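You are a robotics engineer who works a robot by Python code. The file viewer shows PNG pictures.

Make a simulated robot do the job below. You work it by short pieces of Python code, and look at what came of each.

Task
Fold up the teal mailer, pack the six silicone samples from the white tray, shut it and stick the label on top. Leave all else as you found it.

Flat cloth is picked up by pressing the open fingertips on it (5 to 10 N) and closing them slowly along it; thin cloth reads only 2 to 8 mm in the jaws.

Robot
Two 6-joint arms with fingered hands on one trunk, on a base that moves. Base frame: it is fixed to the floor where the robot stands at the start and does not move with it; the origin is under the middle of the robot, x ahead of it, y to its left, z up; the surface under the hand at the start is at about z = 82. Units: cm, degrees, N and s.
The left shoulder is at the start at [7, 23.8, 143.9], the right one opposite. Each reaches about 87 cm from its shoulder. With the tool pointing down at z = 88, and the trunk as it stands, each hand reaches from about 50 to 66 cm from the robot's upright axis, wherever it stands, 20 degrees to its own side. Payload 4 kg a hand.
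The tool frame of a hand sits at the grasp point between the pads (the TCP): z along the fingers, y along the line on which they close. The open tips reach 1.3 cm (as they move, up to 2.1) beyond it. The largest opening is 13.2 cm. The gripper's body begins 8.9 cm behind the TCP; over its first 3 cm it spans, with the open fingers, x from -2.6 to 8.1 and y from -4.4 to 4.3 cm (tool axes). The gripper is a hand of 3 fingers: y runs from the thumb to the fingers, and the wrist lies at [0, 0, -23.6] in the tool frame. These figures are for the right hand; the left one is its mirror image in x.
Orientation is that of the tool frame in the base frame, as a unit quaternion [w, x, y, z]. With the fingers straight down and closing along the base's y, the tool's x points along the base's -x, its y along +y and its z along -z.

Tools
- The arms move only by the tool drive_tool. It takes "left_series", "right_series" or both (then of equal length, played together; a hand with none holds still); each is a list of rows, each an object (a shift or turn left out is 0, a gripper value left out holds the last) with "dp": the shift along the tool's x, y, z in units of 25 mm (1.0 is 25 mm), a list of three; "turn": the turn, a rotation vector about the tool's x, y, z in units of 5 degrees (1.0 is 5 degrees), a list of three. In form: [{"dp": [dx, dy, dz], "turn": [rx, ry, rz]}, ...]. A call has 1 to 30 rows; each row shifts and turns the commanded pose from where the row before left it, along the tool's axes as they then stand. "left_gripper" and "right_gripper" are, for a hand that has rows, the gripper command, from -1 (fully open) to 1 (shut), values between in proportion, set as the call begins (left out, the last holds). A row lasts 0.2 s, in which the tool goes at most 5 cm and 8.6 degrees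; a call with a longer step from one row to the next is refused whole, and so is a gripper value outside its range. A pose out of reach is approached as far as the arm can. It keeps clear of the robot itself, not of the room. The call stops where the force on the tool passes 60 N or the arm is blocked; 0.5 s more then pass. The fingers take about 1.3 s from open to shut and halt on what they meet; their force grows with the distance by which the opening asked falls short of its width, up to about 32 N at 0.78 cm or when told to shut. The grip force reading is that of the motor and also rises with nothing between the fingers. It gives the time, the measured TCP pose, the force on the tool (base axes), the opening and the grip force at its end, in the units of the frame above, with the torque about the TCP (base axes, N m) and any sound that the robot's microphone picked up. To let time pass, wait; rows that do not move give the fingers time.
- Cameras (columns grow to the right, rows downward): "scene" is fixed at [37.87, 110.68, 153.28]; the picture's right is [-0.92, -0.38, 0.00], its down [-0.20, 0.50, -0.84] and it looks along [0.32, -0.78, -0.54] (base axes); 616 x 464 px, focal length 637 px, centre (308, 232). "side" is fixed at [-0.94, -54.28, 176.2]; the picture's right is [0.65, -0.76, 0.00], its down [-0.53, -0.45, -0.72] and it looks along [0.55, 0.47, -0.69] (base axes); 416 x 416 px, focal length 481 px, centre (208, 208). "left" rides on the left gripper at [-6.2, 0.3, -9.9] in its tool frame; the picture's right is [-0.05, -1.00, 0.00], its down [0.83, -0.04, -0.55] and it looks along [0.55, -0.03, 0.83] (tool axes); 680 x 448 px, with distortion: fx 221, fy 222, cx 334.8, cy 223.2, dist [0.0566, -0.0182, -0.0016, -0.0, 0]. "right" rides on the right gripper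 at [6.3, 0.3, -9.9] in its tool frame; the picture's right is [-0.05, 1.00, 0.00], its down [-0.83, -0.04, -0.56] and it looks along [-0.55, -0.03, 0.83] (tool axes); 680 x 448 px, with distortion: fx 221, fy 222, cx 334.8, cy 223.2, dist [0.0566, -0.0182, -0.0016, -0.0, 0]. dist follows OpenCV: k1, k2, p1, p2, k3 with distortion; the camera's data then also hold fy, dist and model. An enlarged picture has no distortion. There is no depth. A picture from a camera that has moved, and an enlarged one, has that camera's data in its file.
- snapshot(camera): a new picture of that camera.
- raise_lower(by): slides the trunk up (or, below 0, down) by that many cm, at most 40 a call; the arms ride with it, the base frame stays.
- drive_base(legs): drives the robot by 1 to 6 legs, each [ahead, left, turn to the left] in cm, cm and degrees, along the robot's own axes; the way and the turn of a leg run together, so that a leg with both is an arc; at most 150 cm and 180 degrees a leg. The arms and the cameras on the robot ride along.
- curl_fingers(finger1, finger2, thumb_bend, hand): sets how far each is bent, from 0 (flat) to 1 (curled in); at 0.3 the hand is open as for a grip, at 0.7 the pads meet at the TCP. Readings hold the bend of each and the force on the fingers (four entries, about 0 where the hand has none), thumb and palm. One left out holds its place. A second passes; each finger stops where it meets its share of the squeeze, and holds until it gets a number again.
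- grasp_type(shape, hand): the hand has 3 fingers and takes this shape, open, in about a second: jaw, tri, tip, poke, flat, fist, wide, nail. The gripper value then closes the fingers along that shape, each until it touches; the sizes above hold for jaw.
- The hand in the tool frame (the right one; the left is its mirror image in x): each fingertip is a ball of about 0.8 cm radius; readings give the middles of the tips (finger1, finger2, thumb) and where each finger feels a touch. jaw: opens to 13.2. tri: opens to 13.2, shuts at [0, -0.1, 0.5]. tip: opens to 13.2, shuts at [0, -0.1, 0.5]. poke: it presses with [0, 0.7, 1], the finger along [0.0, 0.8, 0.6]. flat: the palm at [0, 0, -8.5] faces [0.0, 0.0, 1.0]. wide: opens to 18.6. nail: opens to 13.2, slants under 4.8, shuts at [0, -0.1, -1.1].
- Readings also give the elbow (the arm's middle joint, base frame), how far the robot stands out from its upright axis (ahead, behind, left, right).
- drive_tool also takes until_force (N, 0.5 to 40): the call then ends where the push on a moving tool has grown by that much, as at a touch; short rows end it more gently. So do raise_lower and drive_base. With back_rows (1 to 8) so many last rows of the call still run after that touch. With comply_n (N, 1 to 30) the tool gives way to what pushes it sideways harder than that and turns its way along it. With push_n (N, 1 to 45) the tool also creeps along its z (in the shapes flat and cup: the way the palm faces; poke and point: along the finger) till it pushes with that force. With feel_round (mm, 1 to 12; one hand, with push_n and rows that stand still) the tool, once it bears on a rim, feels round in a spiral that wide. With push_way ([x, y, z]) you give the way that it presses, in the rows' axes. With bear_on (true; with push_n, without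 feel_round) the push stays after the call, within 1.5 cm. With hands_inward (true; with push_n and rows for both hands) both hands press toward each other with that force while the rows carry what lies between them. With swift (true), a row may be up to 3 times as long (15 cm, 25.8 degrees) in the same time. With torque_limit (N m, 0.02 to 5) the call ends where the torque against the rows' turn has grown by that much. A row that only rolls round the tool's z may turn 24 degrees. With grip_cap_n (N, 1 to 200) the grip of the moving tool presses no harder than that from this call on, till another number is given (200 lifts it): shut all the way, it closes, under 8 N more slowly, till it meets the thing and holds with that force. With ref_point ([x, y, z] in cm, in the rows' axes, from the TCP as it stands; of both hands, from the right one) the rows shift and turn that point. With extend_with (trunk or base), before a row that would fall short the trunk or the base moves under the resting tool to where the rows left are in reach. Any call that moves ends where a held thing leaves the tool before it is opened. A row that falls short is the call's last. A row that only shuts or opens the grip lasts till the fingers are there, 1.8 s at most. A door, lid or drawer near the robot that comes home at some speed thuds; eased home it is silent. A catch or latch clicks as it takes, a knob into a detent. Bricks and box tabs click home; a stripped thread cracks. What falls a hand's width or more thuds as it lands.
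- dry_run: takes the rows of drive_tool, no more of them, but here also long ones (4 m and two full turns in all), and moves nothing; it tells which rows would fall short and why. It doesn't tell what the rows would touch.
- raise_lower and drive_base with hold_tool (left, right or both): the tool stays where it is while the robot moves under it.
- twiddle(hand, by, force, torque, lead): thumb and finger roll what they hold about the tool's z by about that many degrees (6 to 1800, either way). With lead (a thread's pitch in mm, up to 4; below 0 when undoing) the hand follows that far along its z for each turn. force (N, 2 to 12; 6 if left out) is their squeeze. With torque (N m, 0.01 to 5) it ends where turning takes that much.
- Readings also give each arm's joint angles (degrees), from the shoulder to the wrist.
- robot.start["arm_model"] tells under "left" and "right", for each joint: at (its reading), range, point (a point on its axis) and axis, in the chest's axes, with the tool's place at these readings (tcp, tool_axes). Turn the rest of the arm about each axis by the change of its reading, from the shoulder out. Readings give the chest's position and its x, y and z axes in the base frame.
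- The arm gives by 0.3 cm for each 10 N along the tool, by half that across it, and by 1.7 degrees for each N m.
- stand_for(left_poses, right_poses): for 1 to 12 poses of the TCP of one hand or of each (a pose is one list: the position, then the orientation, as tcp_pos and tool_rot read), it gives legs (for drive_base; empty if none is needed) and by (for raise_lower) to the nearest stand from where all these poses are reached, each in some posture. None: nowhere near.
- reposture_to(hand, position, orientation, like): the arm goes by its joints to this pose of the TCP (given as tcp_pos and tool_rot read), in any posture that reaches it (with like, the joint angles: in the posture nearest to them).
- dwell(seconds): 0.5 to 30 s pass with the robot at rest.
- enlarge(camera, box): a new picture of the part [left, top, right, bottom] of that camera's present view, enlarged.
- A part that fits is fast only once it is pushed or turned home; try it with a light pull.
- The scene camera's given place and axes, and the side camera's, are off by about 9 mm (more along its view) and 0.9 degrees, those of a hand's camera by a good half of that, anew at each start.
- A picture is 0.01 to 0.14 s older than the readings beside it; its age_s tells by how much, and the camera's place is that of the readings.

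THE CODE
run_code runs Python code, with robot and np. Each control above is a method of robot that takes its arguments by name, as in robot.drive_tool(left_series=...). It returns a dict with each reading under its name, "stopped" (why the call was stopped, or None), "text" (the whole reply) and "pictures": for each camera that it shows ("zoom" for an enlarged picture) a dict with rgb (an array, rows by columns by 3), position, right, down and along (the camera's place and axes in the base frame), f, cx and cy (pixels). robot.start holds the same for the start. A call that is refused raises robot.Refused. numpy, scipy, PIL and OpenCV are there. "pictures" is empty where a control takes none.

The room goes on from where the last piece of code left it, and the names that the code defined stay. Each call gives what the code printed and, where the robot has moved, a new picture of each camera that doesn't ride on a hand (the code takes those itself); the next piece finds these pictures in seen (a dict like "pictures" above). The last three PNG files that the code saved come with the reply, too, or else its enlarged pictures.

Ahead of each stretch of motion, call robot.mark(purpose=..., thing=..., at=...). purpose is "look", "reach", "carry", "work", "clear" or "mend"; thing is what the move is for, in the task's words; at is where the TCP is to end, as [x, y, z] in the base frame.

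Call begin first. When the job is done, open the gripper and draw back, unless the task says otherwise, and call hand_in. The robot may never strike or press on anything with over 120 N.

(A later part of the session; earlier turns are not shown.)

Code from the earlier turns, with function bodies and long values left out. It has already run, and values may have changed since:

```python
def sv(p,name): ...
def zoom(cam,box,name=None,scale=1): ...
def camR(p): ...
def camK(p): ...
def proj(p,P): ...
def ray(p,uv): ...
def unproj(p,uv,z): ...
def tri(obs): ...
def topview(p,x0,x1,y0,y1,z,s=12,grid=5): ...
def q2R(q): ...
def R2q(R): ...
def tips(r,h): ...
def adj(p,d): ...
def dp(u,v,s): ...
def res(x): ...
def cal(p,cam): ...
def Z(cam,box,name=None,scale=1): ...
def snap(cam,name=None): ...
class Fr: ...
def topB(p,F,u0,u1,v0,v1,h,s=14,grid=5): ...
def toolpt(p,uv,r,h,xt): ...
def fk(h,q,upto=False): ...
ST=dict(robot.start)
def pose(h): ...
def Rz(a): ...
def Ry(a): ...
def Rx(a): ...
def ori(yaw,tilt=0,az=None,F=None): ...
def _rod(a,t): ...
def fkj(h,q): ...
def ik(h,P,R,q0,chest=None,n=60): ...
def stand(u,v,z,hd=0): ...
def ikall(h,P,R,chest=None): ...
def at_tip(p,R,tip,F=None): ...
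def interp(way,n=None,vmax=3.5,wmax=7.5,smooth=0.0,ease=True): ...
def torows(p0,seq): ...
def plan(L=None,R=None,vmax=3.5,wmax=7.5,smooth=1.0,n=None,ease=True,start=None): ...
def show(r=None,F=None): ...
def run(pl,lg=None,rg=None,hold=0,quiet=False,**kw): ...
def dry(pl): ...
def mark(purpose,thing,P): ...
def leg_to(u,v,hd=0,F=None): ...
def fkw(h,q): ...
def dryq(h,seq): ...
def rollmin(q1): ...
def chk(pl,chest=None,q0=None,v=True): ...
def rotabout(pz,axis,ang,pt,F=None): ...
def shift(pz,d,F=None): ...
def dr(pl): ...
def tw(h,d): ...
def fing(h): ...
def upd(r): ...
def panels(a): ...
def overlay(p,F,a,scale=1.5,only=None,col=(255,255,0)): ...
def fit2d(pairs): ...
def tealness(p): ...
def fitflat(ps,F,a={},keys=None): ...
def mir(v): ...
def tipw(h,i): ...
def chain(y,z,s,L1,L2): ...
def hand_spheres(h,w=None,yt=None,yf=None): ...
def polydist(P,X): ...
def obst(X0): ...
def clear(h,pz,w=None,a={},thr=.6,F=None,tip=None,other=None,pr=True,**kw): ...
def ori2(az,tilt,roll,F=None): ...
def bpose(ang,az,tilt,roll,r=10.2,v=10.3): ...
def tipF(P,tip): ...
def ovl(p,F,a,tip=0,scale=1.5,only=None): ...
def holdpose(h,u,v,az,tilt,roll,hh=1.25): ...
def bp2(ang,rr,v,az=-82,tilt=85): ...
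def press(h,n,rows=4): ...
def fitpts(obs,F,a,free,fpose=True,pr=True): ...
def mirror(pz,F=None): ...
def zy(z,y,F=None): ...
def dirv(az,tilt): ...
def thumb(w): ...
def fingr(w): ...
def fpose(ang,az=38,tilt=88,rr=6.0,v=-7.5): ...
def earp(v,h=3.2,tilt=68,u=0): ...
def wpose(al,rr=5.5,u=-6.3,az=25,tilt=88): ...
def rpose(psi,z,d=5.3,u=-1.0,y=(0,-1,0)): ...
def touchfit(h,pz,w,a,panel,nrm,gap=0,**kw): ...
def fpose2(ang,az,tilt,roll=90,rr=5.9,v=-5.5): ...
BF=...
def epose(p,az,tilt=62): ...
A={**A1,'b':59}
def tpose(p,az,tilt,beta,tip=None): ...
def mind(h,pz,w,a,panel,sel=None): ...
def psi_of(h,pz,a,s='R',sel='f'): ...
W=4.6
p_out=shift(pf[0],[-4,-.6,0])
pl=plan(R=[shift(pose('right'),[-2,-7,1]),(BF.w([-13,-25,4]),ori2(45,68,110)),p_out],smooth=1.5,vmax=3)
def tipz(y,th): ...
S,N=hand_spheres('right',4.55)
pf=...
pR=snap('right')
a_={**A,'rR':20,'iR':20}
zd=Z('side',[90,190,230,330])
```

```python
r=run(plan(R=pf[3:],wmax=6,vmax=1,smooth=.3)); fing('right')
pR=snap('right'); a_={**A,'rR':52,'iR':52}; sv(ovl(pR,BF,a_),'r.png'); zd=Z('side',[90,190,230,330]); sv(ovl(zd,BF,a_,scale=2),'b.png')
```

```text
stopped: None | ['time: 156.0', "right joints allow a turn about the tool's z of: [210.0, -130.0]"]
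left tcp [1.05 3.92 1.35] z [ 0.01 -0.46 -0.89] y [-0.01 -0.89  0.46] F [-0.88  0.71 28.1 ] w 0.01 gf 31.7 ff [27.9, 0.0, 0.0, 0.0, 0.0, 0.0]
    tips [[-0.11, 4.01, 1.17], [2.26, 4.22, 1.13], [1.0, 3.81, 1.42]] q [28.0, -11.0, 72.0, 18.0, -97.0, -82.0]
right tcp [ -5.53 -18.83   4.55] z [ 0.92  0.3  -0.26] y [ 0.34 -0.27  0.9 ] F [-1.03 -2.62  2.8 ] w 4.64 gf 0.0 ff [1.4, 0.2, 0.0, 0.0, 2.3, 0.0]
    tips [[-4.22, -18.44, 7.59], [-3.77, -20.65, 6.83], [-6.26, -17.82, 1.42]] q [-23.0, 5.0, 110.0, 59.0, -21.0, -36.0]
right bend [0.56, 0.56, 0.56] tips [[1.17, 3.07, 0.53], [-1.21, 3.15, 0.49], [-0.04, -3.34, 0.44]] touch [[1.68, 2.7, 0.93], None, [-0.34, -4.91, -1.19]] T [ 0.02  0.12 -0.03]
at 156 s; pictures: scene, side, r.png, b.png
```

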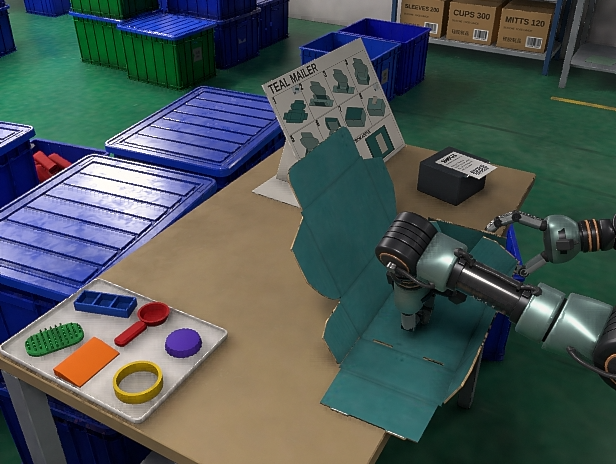

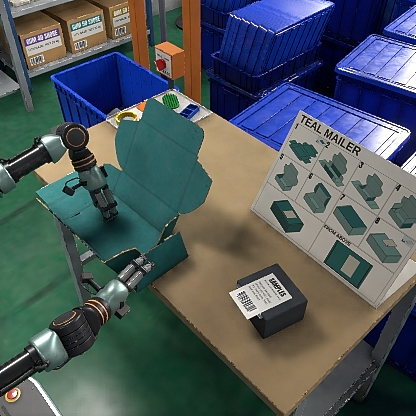

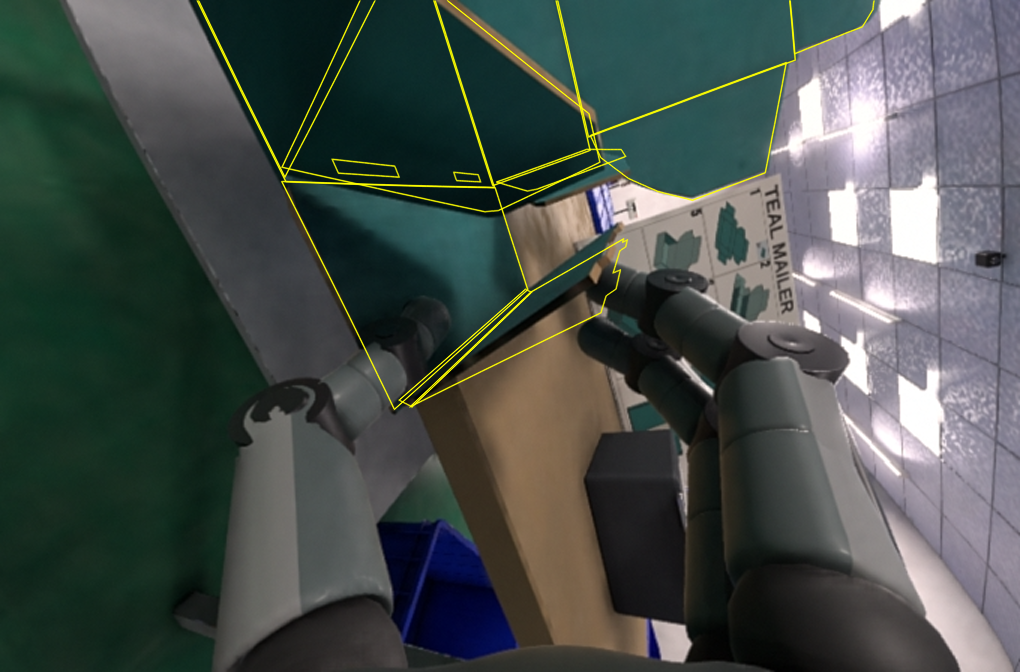

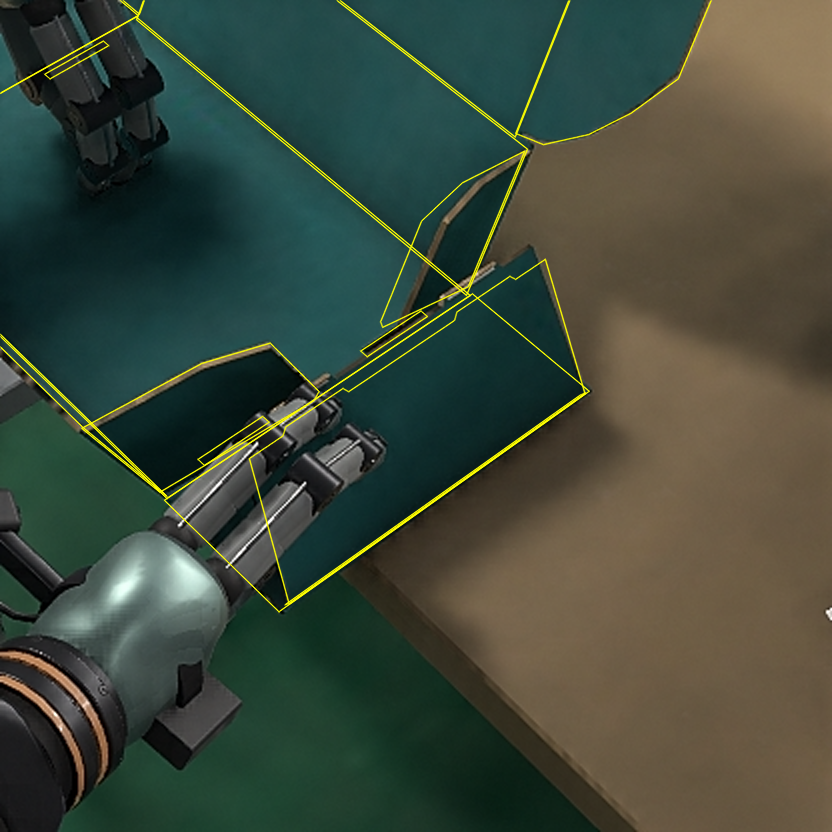

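```python
A.update({'beR':66})
def cpose(al,beta,az,tilt,u,rr=5.9,gap=0.0,a=None):
    """right hand: thumb on the outside of the outer wall at angle al; closing axis at beta in the v-h plane"""
    b=np.radians(beta); R=zy(dirv(az,tilt),[0,-np.cos(b),np.sin(b)]); t=np.radians(al); n=np.array([0,-np.sin(t),-np.cos(t)])
    p=np.array([u,-12.45-rr*np.cos(t),.12+rr*np.sin(t)])+n*1.1; pz=(at_tip(p,R,thumb(W),BF),R); pz=shift(pz,n*1.5)
    for i in range(12):
        d=mind('right',pz,W,{'wR':al},'wR','th')-gap
        if abs(d)<.02: break
        pz=shift(pz,-n*d)
    return pz
spec=[(0,5,15,76,-6.8,.45),(4,18,16,76,-6.7,0),(15,45,18,75,-6.4,0),(32,78,24,70,-5.8,0),(50,105,33,58,-4.6,0),(68,128,50,43,-3.0,0),(82,146,75,33,-1.6,0),(89,155,88,26,-1.0,0)]
cs_=[cpose(al,b,az,t,u,gap=g) for al,b,az,t,u,g in spec]
for (al,*_),pz in zip(spec,cs_):
    lam=np.interp(al,[60,89],[0,1]); a_={**A,'wR':al,'f':67+17*lam,'b':59+25*lam,'feR':71+19*lam,'beR':66+24*lam}
    ps=psi_of('right',pz,a_); print(al,ps,BF.l(pz[0]+np.array([[1.2,3.1,.53],[-1.2,3.1,.53],thumb(W)])@pz[1].T).round(1).tolist(),end=''); clear('right',pz,W,{**a_,'rR':ps/2,'iR':ps/2},thr=1.2,other=(pose('left'),0))
un=[tpose([-6.4,-18.2,1.6],16,75,35),tpose([-7.2,-18.4,1.7],15,75,5),tpose([-10.4,-18.6,1.5],15,76,3),shift(cs_[0],[-3.6,0,0]),cs_[0]]
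pl=plan(R=un,smooth=.7,vmax=1.3); q=chk(pl); dr(pl)
chk(plan(R=cs_,start={'right':cs_[0]},smooth=0),q0=q)
```

```text
0 12 [[-4.7, -24.3, -0.4], [-5.3, -24.5, -2.7], [-6.8, -18.3, -1.7]]    {'wR': ('th3', 0.5), 'iR': ('f12', -0.0), 'table': ('f1tip', -0.2)}
4 30 [[-4.3, -23.7, 2.0], [-4.7, -24.5, -0.3], [-6.7, -18.4, -0.7]]    {'wR': ('th3', 0.0), 'rR': ('th3', 1.0), 'iR': ('f1tip', 0.1), 'table': ('f2tip', -0.2)}
15 64 [[-3.8, -21.5, 5.6], [-3.8, -23.2, 3.9], [-6.4, -18.4, 0.7]]    {'wR': ('th3', 0.0), 'rR': ('th3', 0.8), 'iR': ('f1tip', -0.0)}
32 96 [[-3.6, -17.1, 8.5], [-2.8, -19.3, 8.0], [-5.8, -17.9, 2.5]]    {'wR': ('thtip', -0.0), 'rR': ('th3', 0.5), 'iR': ('f1tip', 0.0)}
50 110 [[-3.4, -12.9, 8.9], [-1.8, -14.7, 9.4], [-4.6, -16.9, 4.1]]    {'feR': ('f1tip', 1.0), 'wR': ('thtip', -0.0), 'rR': ('th3', 0.5), 'iR': ('f1tip', 0.1)}
68 108 [[-3.3, -10.1, 8.7], [-1.1, -10.9, 9.4], [-3.0, -15.4, 5.3]]    {'feR': ('thtip', 0.7), 'wR': ('thtip', 0.0), 'rR': ('th3', 0.7), 'iR': ('f1tip', -0.0)}
82 98 [[-2.7, -8.6, 8.9], [-0.4, -8.8, 9.2], [-1.6, -14.1, 5.8]]    {'feR': ('thtip', 0.4), 'wR': ('thtip', 0.0), 'rR': ('th3', 0.8), 'iR': ('f1tip', 0.1)}
89 94 [[-2.2, -7.7, 8.6], [0.2, -7.7, 8.6], [-1.0, -13.4, 6.0]]    {'feR': ('thtip', 0.3), 'wR': ('thtip', 0.0), 'rR': ('th3', 0.8), 'iR': ('f1tip', -0.1)}
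right rows 18 bad [] rollmargin 13.3 maxstep 8 end [-22.   7.  96. 100. -15.  -9.] min [-29.   5.  96.  60. -20. -33.] max [-22.   9. 109. 107. -13.  16.]
dry {}
right rows 24 bad [] rollmargin 7.0 maxstep 8 end [  28.   -5.   85.   23. -110.  -80.] min [ -22.   -5.   85.   23. -110.  -80.] max [ 28.   9. 115.  97. -15.  -9.]
at 156 s; pictures: scene, side
```

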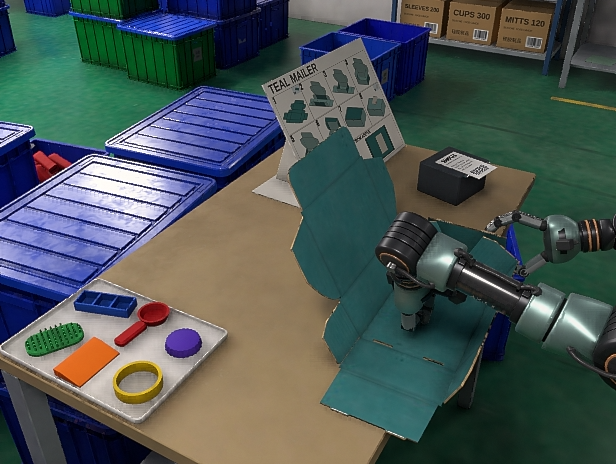

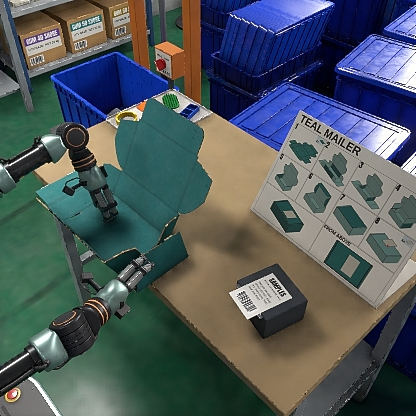

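```python
un=[tpose([-6.5,-18.1,1.6],22,74,52),tpose([-10.0,-18.3,1.5],30,73,44),tpose([-10.0,-18.3,-1.6],30,74,46),tpose([-6.7,-18.3,-1.6],30,74,46)]
for pz in un:
    ps=psi_of('right',pz,A); print(ps,BF.l(pz[0]+np.array([[1.2,3.1,.53],[-1.2,3.1,.53],thumb(W)])@pz[1].T).round(1).tolist(),end=''); clear('right',pz,W,{**A,'rR':ps/2,'iR':ps/2},thr=1.2)
pl=plan(R=un,smooth=.6,vmax=1.0,wmax=4); q=chk(pl); dr(pl)
print([round(mind('right',pz,W,{},'wR','th'),1) for pz in pl['right']])
mark('reach','teal mailer right side wall',un[-1][0])
r=run(pl); fing('right')
pR=snap('right'); a_={**A,'rR':33,'iR':33}; sv(ovl(pR,BF,a_),'r.png'); zd=Z('side',[90,190,230,330]); sv(ovl(zd,BF,a_,scale=2),'b.png')
```

```text
100 [[-3.8, -20.2, 7.0], [-3.5, -22.1, 5.6], [-6.5, -18.1, 1.6]]    {'wR': ('th3', 0.4), 'rR': ('th3', 1.1), 'iR': ('f1tip', 0.1)}
96 [[-6.7, -20.7, 6.4], [-6.3, -22.3, 4.8], [-10.0, -18.3, 1.5]]    {'wR': ('thtip', 1.2), 'iR': ('f1tip', 0.1)}
104 [[-6.9, -20.5, 3.5], [-6.4, -22.2, 1.9], [-10.0, -18.3, -1.6]]    {'iR': ('f1tip', 0.0)}
104 [[-3.6, -20.5, 3.5], [-3.1, -22.2, 1.9], [-6.7, -18.3, -1.6]]    {'wR': ('th3', 0.7), 'rR': ('th3', 1.1), 'iR': ('f1tip', 0.0), 'table': ('f2tip', 1.1)}
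right rows 15 bad [] rollmargin 13.8 maxstep 5 end [-17.  14.  97.  89. -29. -38.] min [-24.   6.  97.  60. -29. -40.] max [-17.  18. 109.  92. -21. -22.]
dry {}
[np.float64(0.2), np.float64(0.2), np.float64(0.3), np.float64(0.3), np.float64(0.4), np.float64(0.4), np.float64(0.6), np.float64(1.0), np.float64(0.8), np.float64(1.0), np.float64(1.4), np.float64(1.0), np.float64(0.8), np.float64(0.7), np.float64(0.7)]
stopped: None | ['time: 159.5', "right joints allow a turn about the tool's z of: [210.0, -130.0]"]
left tcp [1.07 3.92 1.35] z [ 0.01 -0.46 -0.89] y [-0.01 -0.89  0.46] F [-1.4   0.86 27.7 ] w 0.01 gf 32.3 ff [27.9, 0.0, 0.1, 0.1, 0.0, 0.0]
    tips [[-0.1, 4.0, 1.17], [2.27, 4.21, 1.13], [1.01, 3.8, 1.42]] q [28.0, -11.0, 72.0, 18.0, -97.0, -82.0]
right tcp [ -5.24 -20.14   0.54] z [ 0.83  0.48 -0.28] y [ 0.52 -0.5   0.69] F [-1.02 -1.82  0.5 ] w 4.45 gf 0.1 ff [2.3, 0.0, 0.0, 0.0, 0.0, 0.0]
    tips [[-3.34, -20.58, 3.36], [-2.96, -22.37, 1.77], [-6.67, -18.37, -1.8]] q [-18.0, 15.0, 98.0, 90.0, -29.0, -38.0]
right bend [0.56, 0.56, 0.57] tips [[1.21, 3.15, 0.59], [-1.21, 3.15, 0.49], [-0.02, -3.25, 0.3]] touch [[1.58, 3.06, 1.4], None, None] T [ 0.11 -0.02 -0.05]
at 159 s; pictures: scene, side, r.png, b.png
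```

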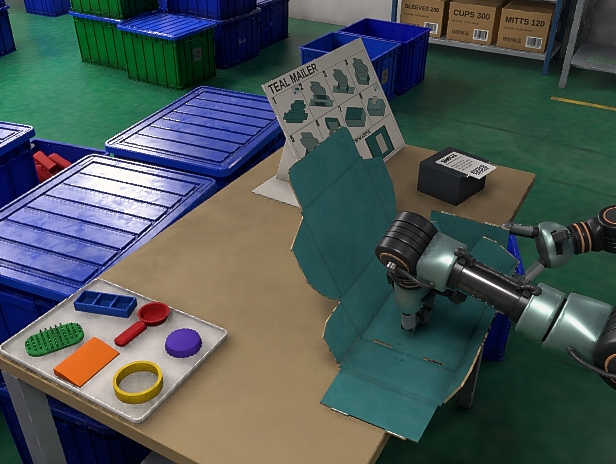

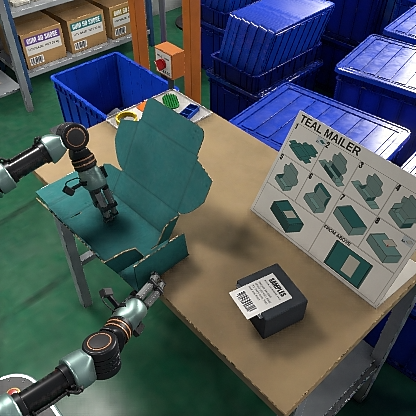

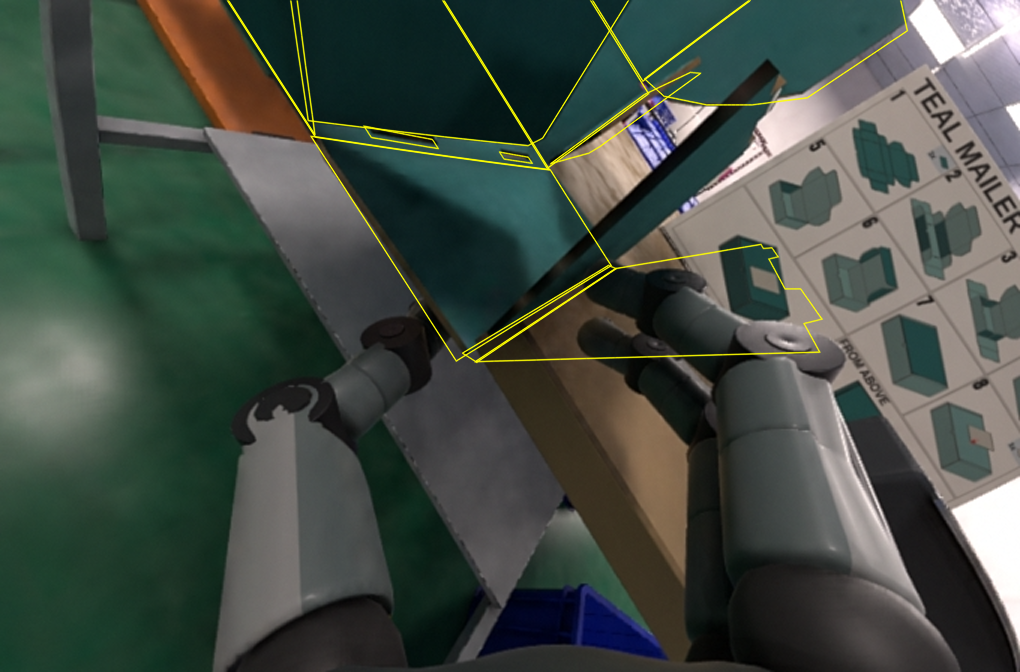

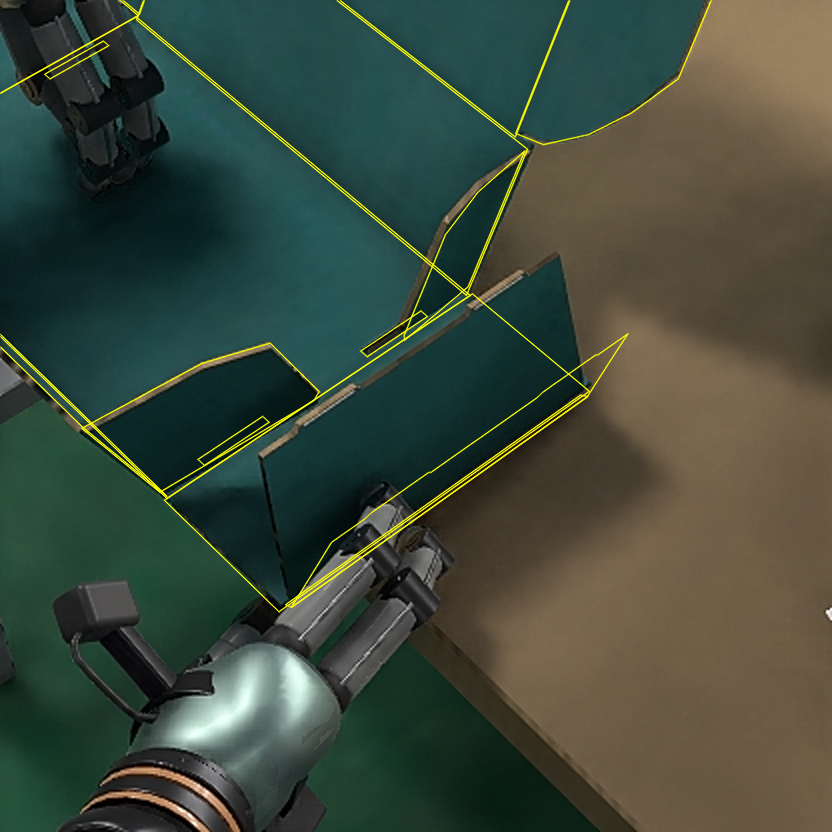

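```python
def cpose_psi(al,psi,az,tilt,u,rr=5.9):
    lo,hi=al-5,al+85
    for i in range(9):
        b=(lo+hi)/2; pz=cpose(al,b,az,tilt,u,rr)
        if psi_of('right',pz,{'wR':al})>psi: hi=b
        else: lo=b
    return pz,b
spec=[(3,96,30,74,-6.6),(15,90,30,73,-6.3),(30,86,31,69,-5.7),(46,85,36,60,-4.8),(62,87,48,47,-3.4),(77,90,68,36,-2.0),(88,93,87,27,-1.0)]
cs_=[]
for al,ps,az,t,u in spec:
    pz,b=cpose_psi(al,ps,az,t,u); cs_.append(pz)
    lam=np.interp(al,[60,89],[0,1]); a_={**A,'wR':al,'f':67+17*lam,'b':59+25*lam,'feR':71+19*lam,'beR':66+24*lam}
    print(al,round(b),BF.l(pz[0]+np.array([[1.2,3.1,.53],[-1.2,3.1,.53],thumb(W)])@pz[1].T).round(1).tolist(),end=''); clear('right',pz,W,{**a_,'rR':ps/2,'iR':ps/2},thr=1.2,other=(pose('left'),0))
pl=plan(R=cs_,smooth=.3); chk(pl); dr(pl)
mark('work','teal mailer right side wall',cs_[-1][0])
r=run(plan(R=cs_[:5],smooth=.3,vmax=1.0,wmax=6)); fing('right')
a_={**A,'wR':62,'rR':44,'iR':44}; pL=snap('left'); sv(ovl(pL,BF,a_),'l.png'); zd=Z('side',[90,170,230,310]); sv(ovl(zd,BF,a_,scale=2),'b.png'); pR=snap('right','r.png')
```

```text
3 48 [[-3.5, -20.5, 4.6], [-3.0, -22.3, 3.0], [-6.6, -18.4, -0.6]]    {'wR': ('th3', 0.0), 'rR': ('th3', 0.5), 'iR': ('f1tip', -0.1)}
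15 54 [[-3.3, -19.8, 6.3], [-2.7, -21.7, 4.9], [-6.3, -18.4, 0.8]]    {'wR': ('th3', 0.0), 'rR': ('th3', 0.4), 'iR': ('f1tip', -0.1)}
30 64 [[-2.8, -18.3, 8.0], [-2.0, -20.3, 7.0], [-5.7, -18.0, 2.3]]    {'wR': ('thtip', -0.0), 'rR': ('th3', 0.4), 'iR': ('f1tip', -0.1)}
46 70 [[-1.5, -16.2, 9.1], [-0.5, -18.3, 8.4], [-4.8, -17.2, 3.8]]    {'wR': ('thtip', 0.0), 'rR': ('th3', 0.4), 'iR': ('f1tip', 0.0)}
62 66 [[1.1, -14.3, 9.2], [2.0, -16.3, 8.3], [-3.4, -16.0, 4.9]]    {'feR': ('thtip', 0.8), 'wR': ('thtip', -0.0), 'rR': ('f2tip', 0.2), 'iR': ('f1tip', -0.0)}
77 72 [[0.8, -10.1, 9.3], [2.7, -11.6, 8.8], [-2.0, -14.6, 5.7]]    {'feR': ('thtip', 0.5), 'beR': ('f2tip', 1.2), 'wR': ('thtip', 0.0), 'rR': ('th3', 0.7), 'iR': ('f2tip', -0.5)}
88 83 [[-1.8, -7.8, 8.7], [0.6, -7.9, 8.7], [-1.0, -13.5, 6.0]]    {'feR': ('thtip', 0.3), 'wR': ('thtip', 0.0), 'rR': ('th3', 0.8), 'iR': ('f2tip', -0.1)}
right rows 17 bad [] rollmargin 7.7 maxstep 12 end [  27.   -4.   85.   25. -109.  -76.] min [ -18.   -4.   85.   25. -109.  -76.] max [ 27.  15. 111.  85. -29. -13.]
dry {}
stopped: None | ['time: 162.4', "right joints allow a turn about the tool's z of: [180.0, -160.0]"]
left tcp [1.07 3.92 1.35] z [ 0.01 -0.46 -0.89] y [-0.01 -0.89  0.46] F [-0.95  1.41 28.8 ] w 0.01 gf 32.3 ff [28.1, 0.0, 0.0, 0.0, 0.0, 0.1]
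    tips [[-0.1, 4.0, 1.17], [2.27, 4.21, 1.13], [1.01, 3.8, 1.42]] q [28.0, -11.0, 72.0, 18.0, -97.0, -82.0]
right tcp [ -1.46 -15.89   7.26] z [ 0.49  0.54 -0.68] y [0.77 0.09 0.63] F [-1.03 -2.62  1.2 ] w 4.53 gf 0.1 ff [1.6, 0.0, 0.1, 0.1, 2.0, 0.0]
    tips [[0.78, -14.24, 9.39], [1.7, -16.35, 8.45], [-3.66, -15.95, 5.08]] q [4.0, 10.0, 107.0, 43.0, -77.0, -13.0]
right bend [0.56, 0.56, 0.57] tips [[1.27, 3.22, 0.53], [-1.21, 3.15, 0.49], [0.02, -3.07, 0.38]] touch [[1.62, 3.13, 1.36], None, [0.7, -2.88, 0.66]] T [ 0.02 -0.1   0.03]
at 162 s; pictures: scene, side, l.png, b.png, r.png
```

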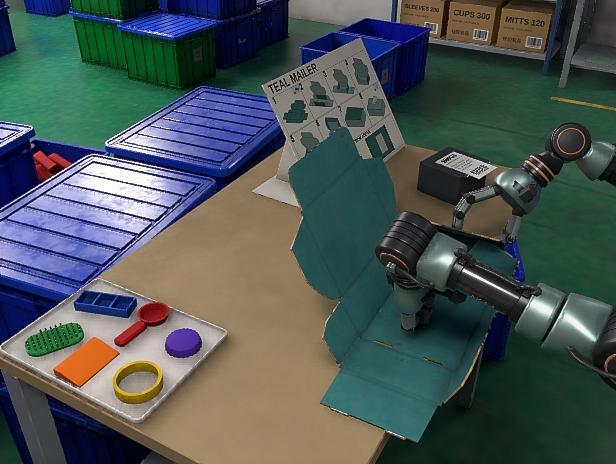

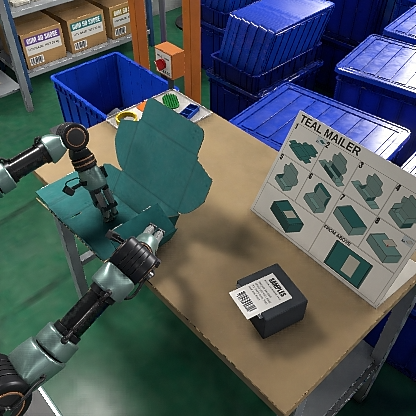

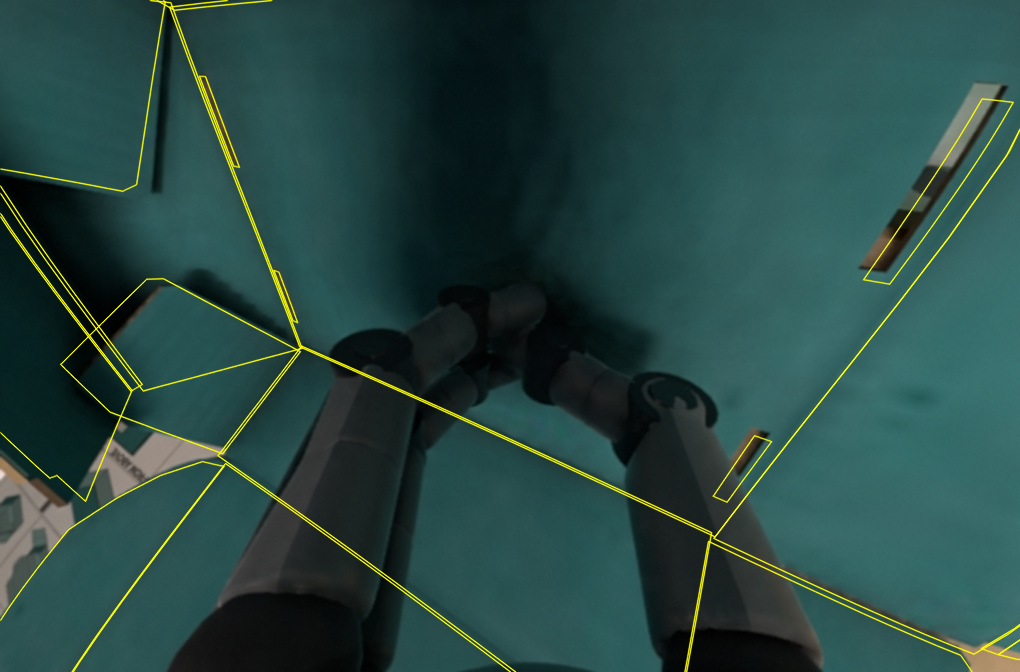

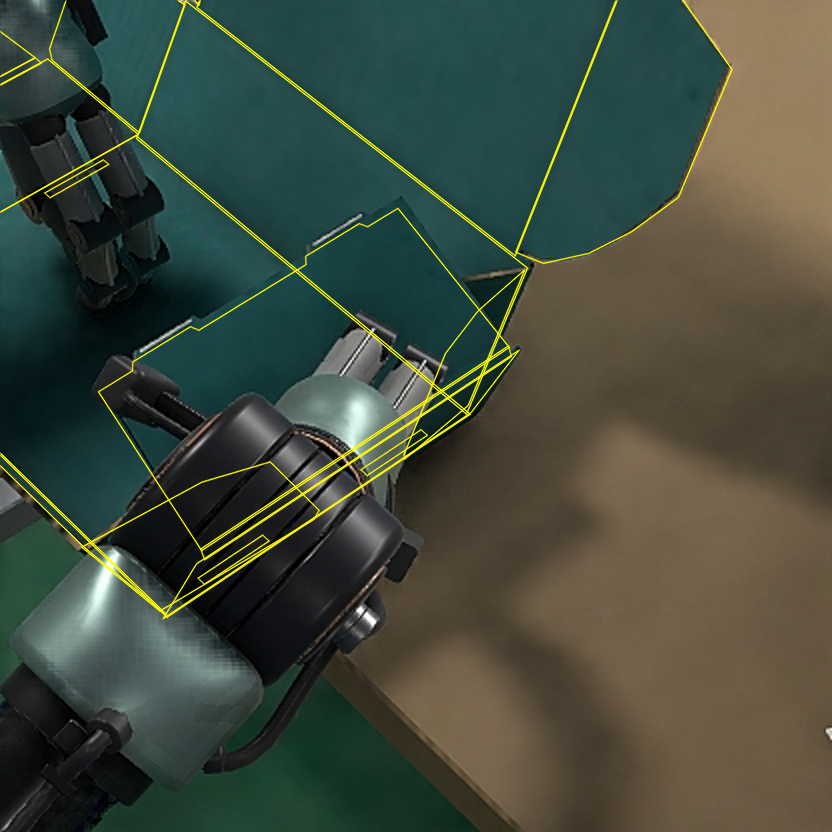

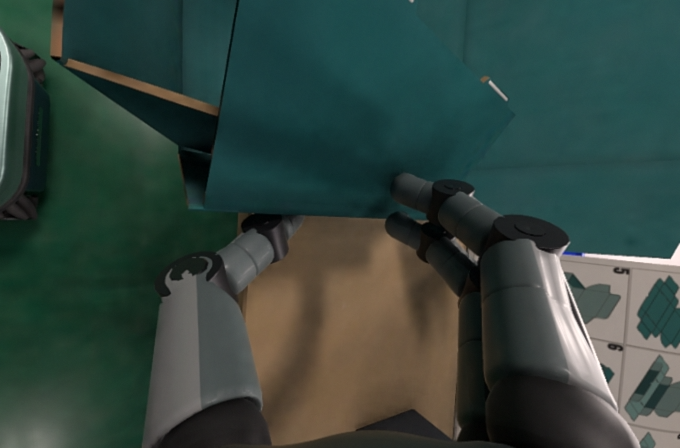

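```python
print(A)
print(len(cs_))
for c in cs_: print(np.round(BF.l(c[0]),2))
Z('side',[20,120,240,340],'a.png',4)
Z('scene',[240,100,600,440],'b.png',3)
```

```text
{'b': 59, 'lid': 1.2, 'dfL': 3.4, 'f': np.float64(66.81970297974935), 'feR': np.float64(70.48346039579792), 'beR': 66}
7
[ -5.28 -20.14   1.76]
[ -5.03 -19.82   3.34]
[ -4.41 -18.86   5.12]
[ -3.19 -17.43   6.52]
[ -1.13 -15.9    7.18]
[ -0.21 -12.96   7.75]
[ -0.8  -10.86   7.77]
at 162 s; pictures: a.png, b.png
```

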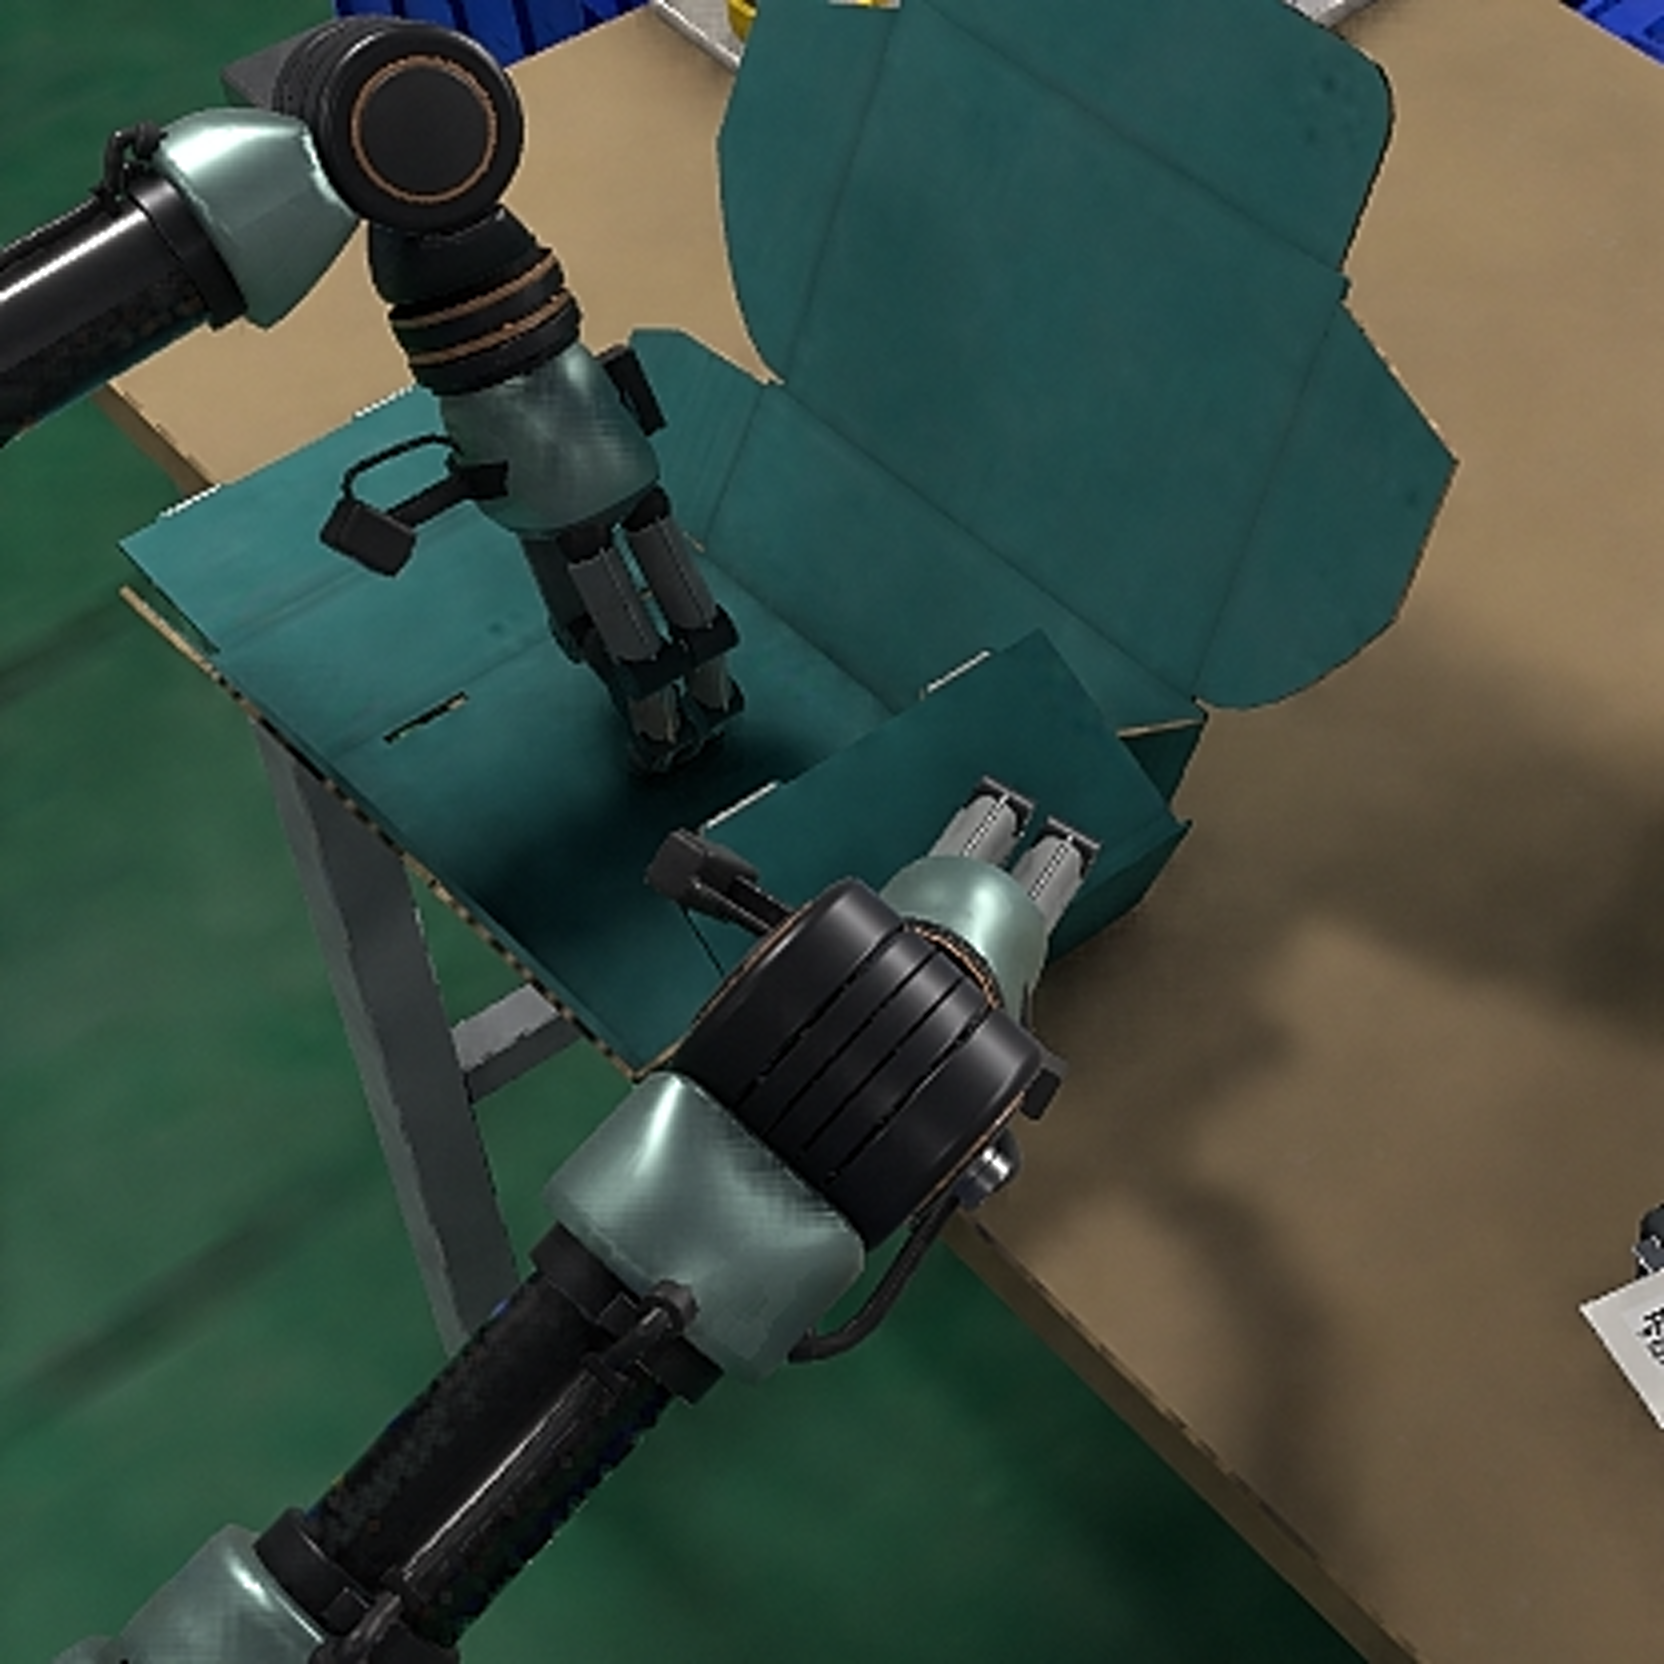

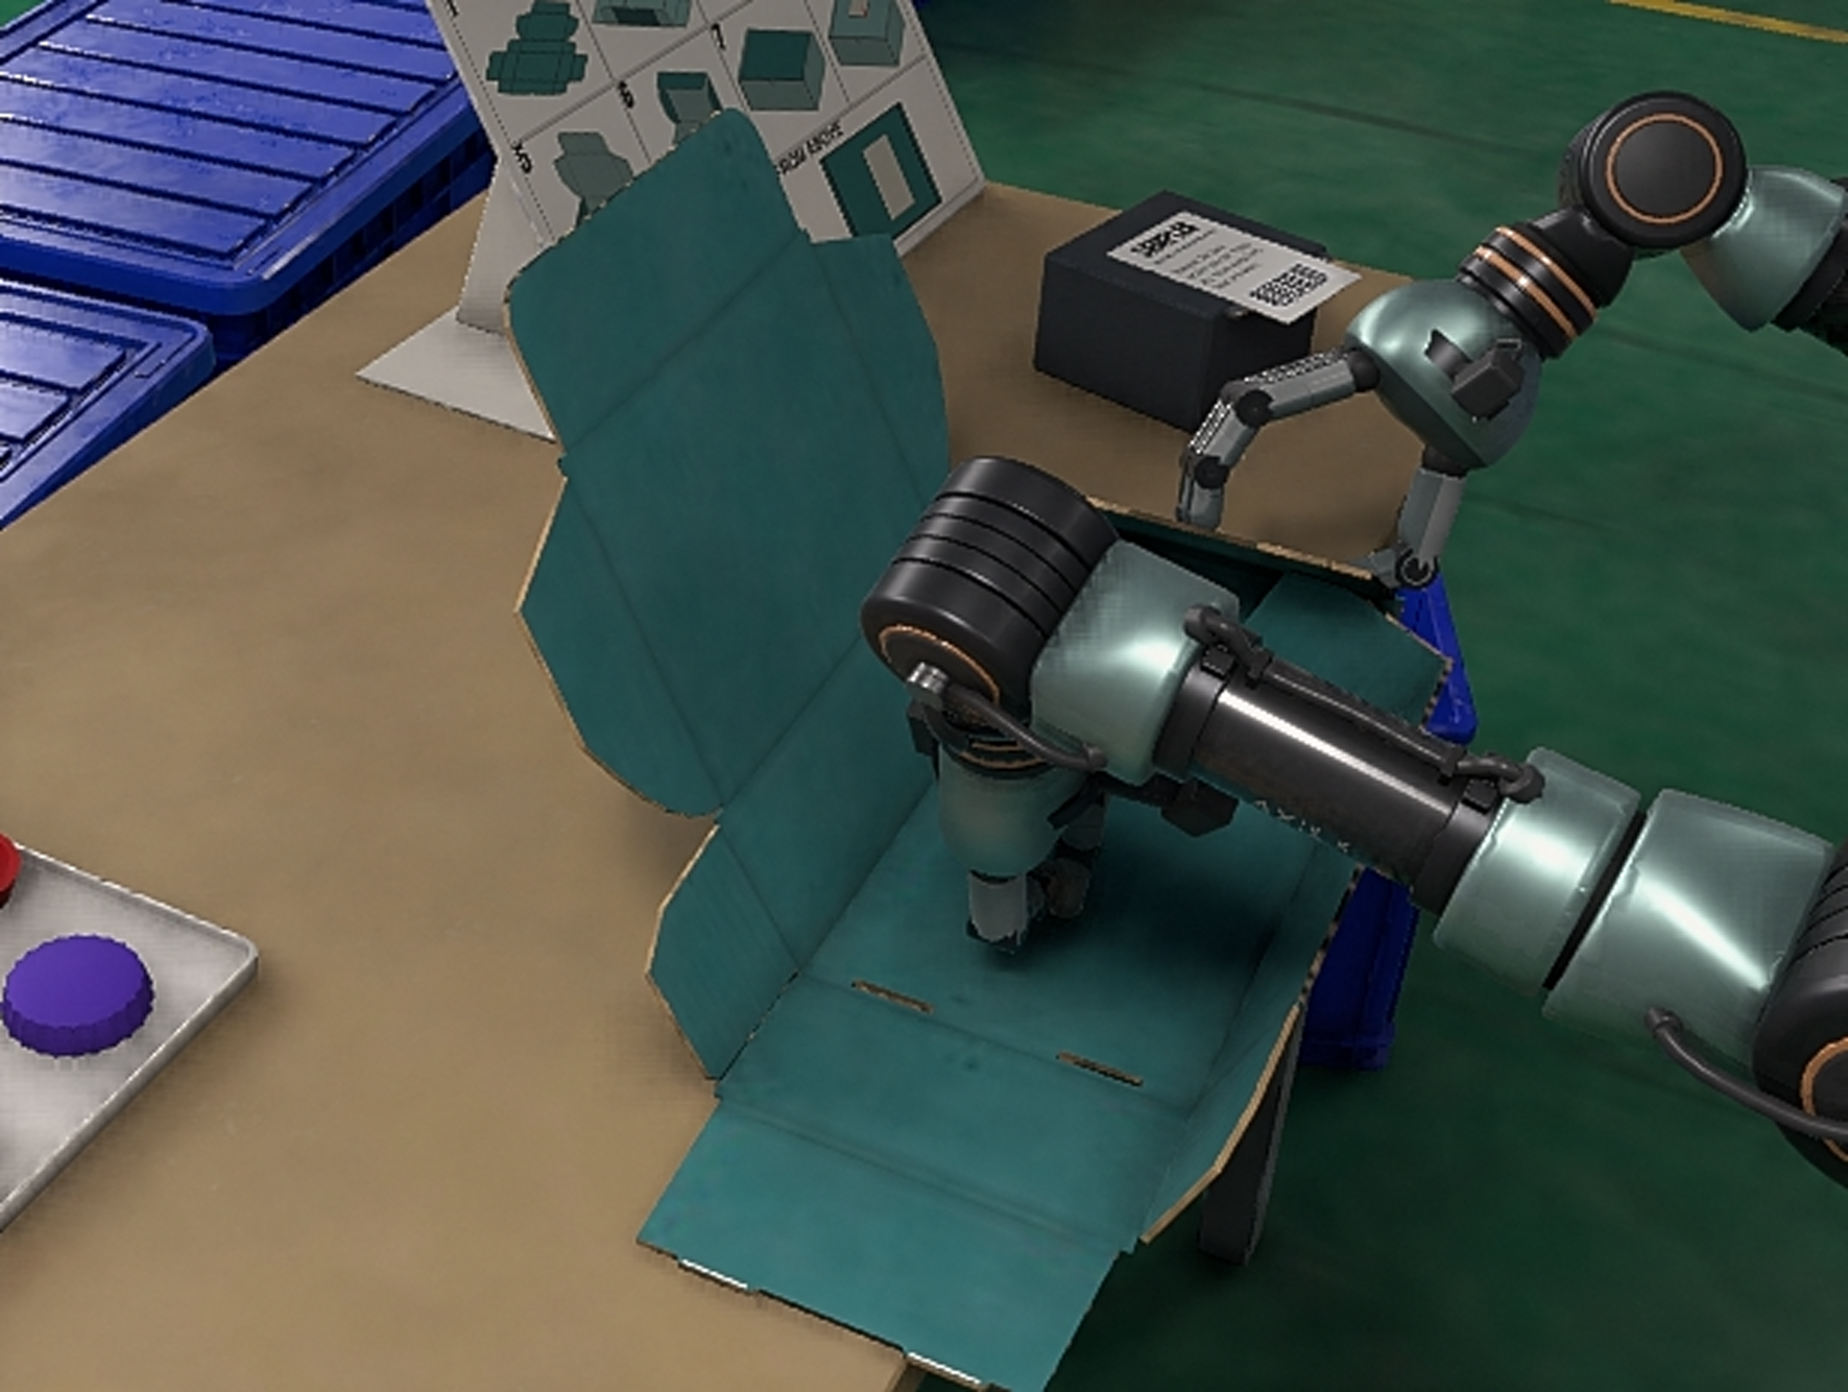

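```python
mark('work','teal mailer: right side wall',cs_[-1][0])
pl=plan(R=cs_[5:],vmax=1.2,wmax=5)
chk(pl)
r=run(pl,hold=1)
fing('right')
Z('side',[90,170,230,310],'a.png',6)
Z('scene',[400,190,560,350],'b.png',6)
snap('right','c.png')
```

```text
right rows 15 bad [] rollmargin 7.7 maxstep 5 end [  27.   -4.   85.   25. -110.  -76.] min [   6.   -4.   85.   25. -110.  -76.] max [ 27.  10. 106.  43. -78. -15.]
stopped: None | ['time: 166.1', "right joints allow a turn about the tool's z of: [240.0, -90.0]"]
left tcp [1.07 3.92 1.35] z [ 0.   -0.46 -0.89] y [-0.01 -0.89  0.46] F [-2.88  0.6  28.7 ] w 0.01 gf 31.5 ff [28.0, 0.1, 0.0, 0.0, 0.0, 0.0]
    tips [[-0.1, 4.0, 1.17], [2.27, 4.21, 1.12], [1.01, 3.8, 1.42]] q [28.0, -11.0, 72.0, 18.0, -97.0, -82.0]
right tcp [ -0.35 -10.91   8.27] z [ 0.02  0.46 -0.89] y [0.07 0.88 0.47] F [ 3.48 -4.46  7.7 ] w 4.53 gf 0.0 ff [4.5, 4.5, 0.0, 0.0, 0.0, 0.0]
    tips [[-1.32, -7.97, 9.21], [1.09, -8.08, 9.16], [-0.49, -13.61, 6.45]] q [28.0, -4.0, 86.0, 26.0, -110.0, -76.0]
right bend [0.57, 0.57, 0.56] tips [[1.19, 2.97, 0.51], [-1.22, 3.01, 0.56], [-0.06, -3.24, 0.35]] touch [[1.22, 2.97, 1.39], [-1.09, 2.95, 1.45], None] T [ 0.28 -0.   -0.13]
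at 166 s; pictures: scene, side, c.png
```

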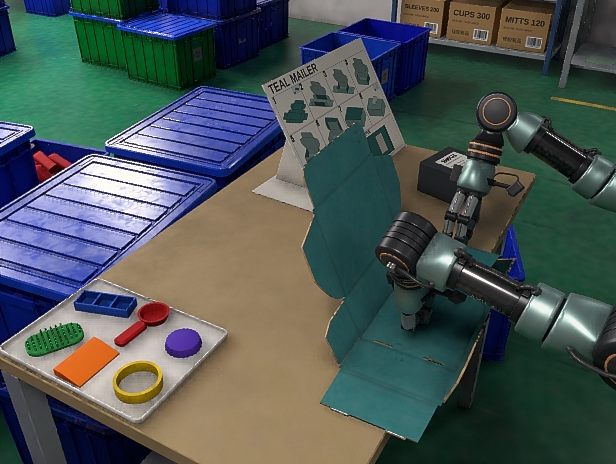

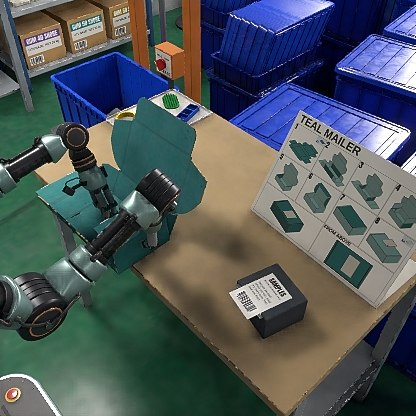

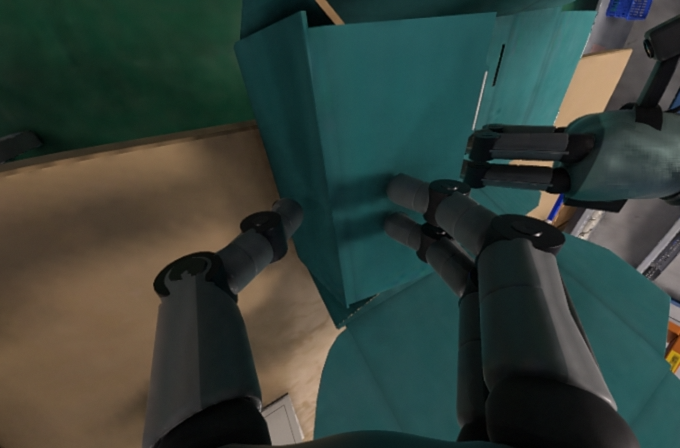

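```python
from PIL import Image
def cat(names,out):
    ims=[Image.open(n) for n in names]; h=max(i.height for i in ims); o=Image.new('RGB',(sum(i.width for i in ims),h)); x=0
    for i in ims: o.paste(i,(x,0)); x+=i.width
    o.save(out)
p1=Z('side',[90,170,230,310],'a.png',2)
p2=Z('scene',[400,190,560,350],'b.png',2)
p3=Z('right',[200,0,520,340],'c.png',2)
p4=snap('left','d.png')
print(p1['rgb'].shape,p3['rgb'].shape)
cat(['a.png','b.png'],'e.png')
```

```text
(416, 416, 3) (449, 680, 3)
at 166 s; pictures: b.png, c.png, d.png
```

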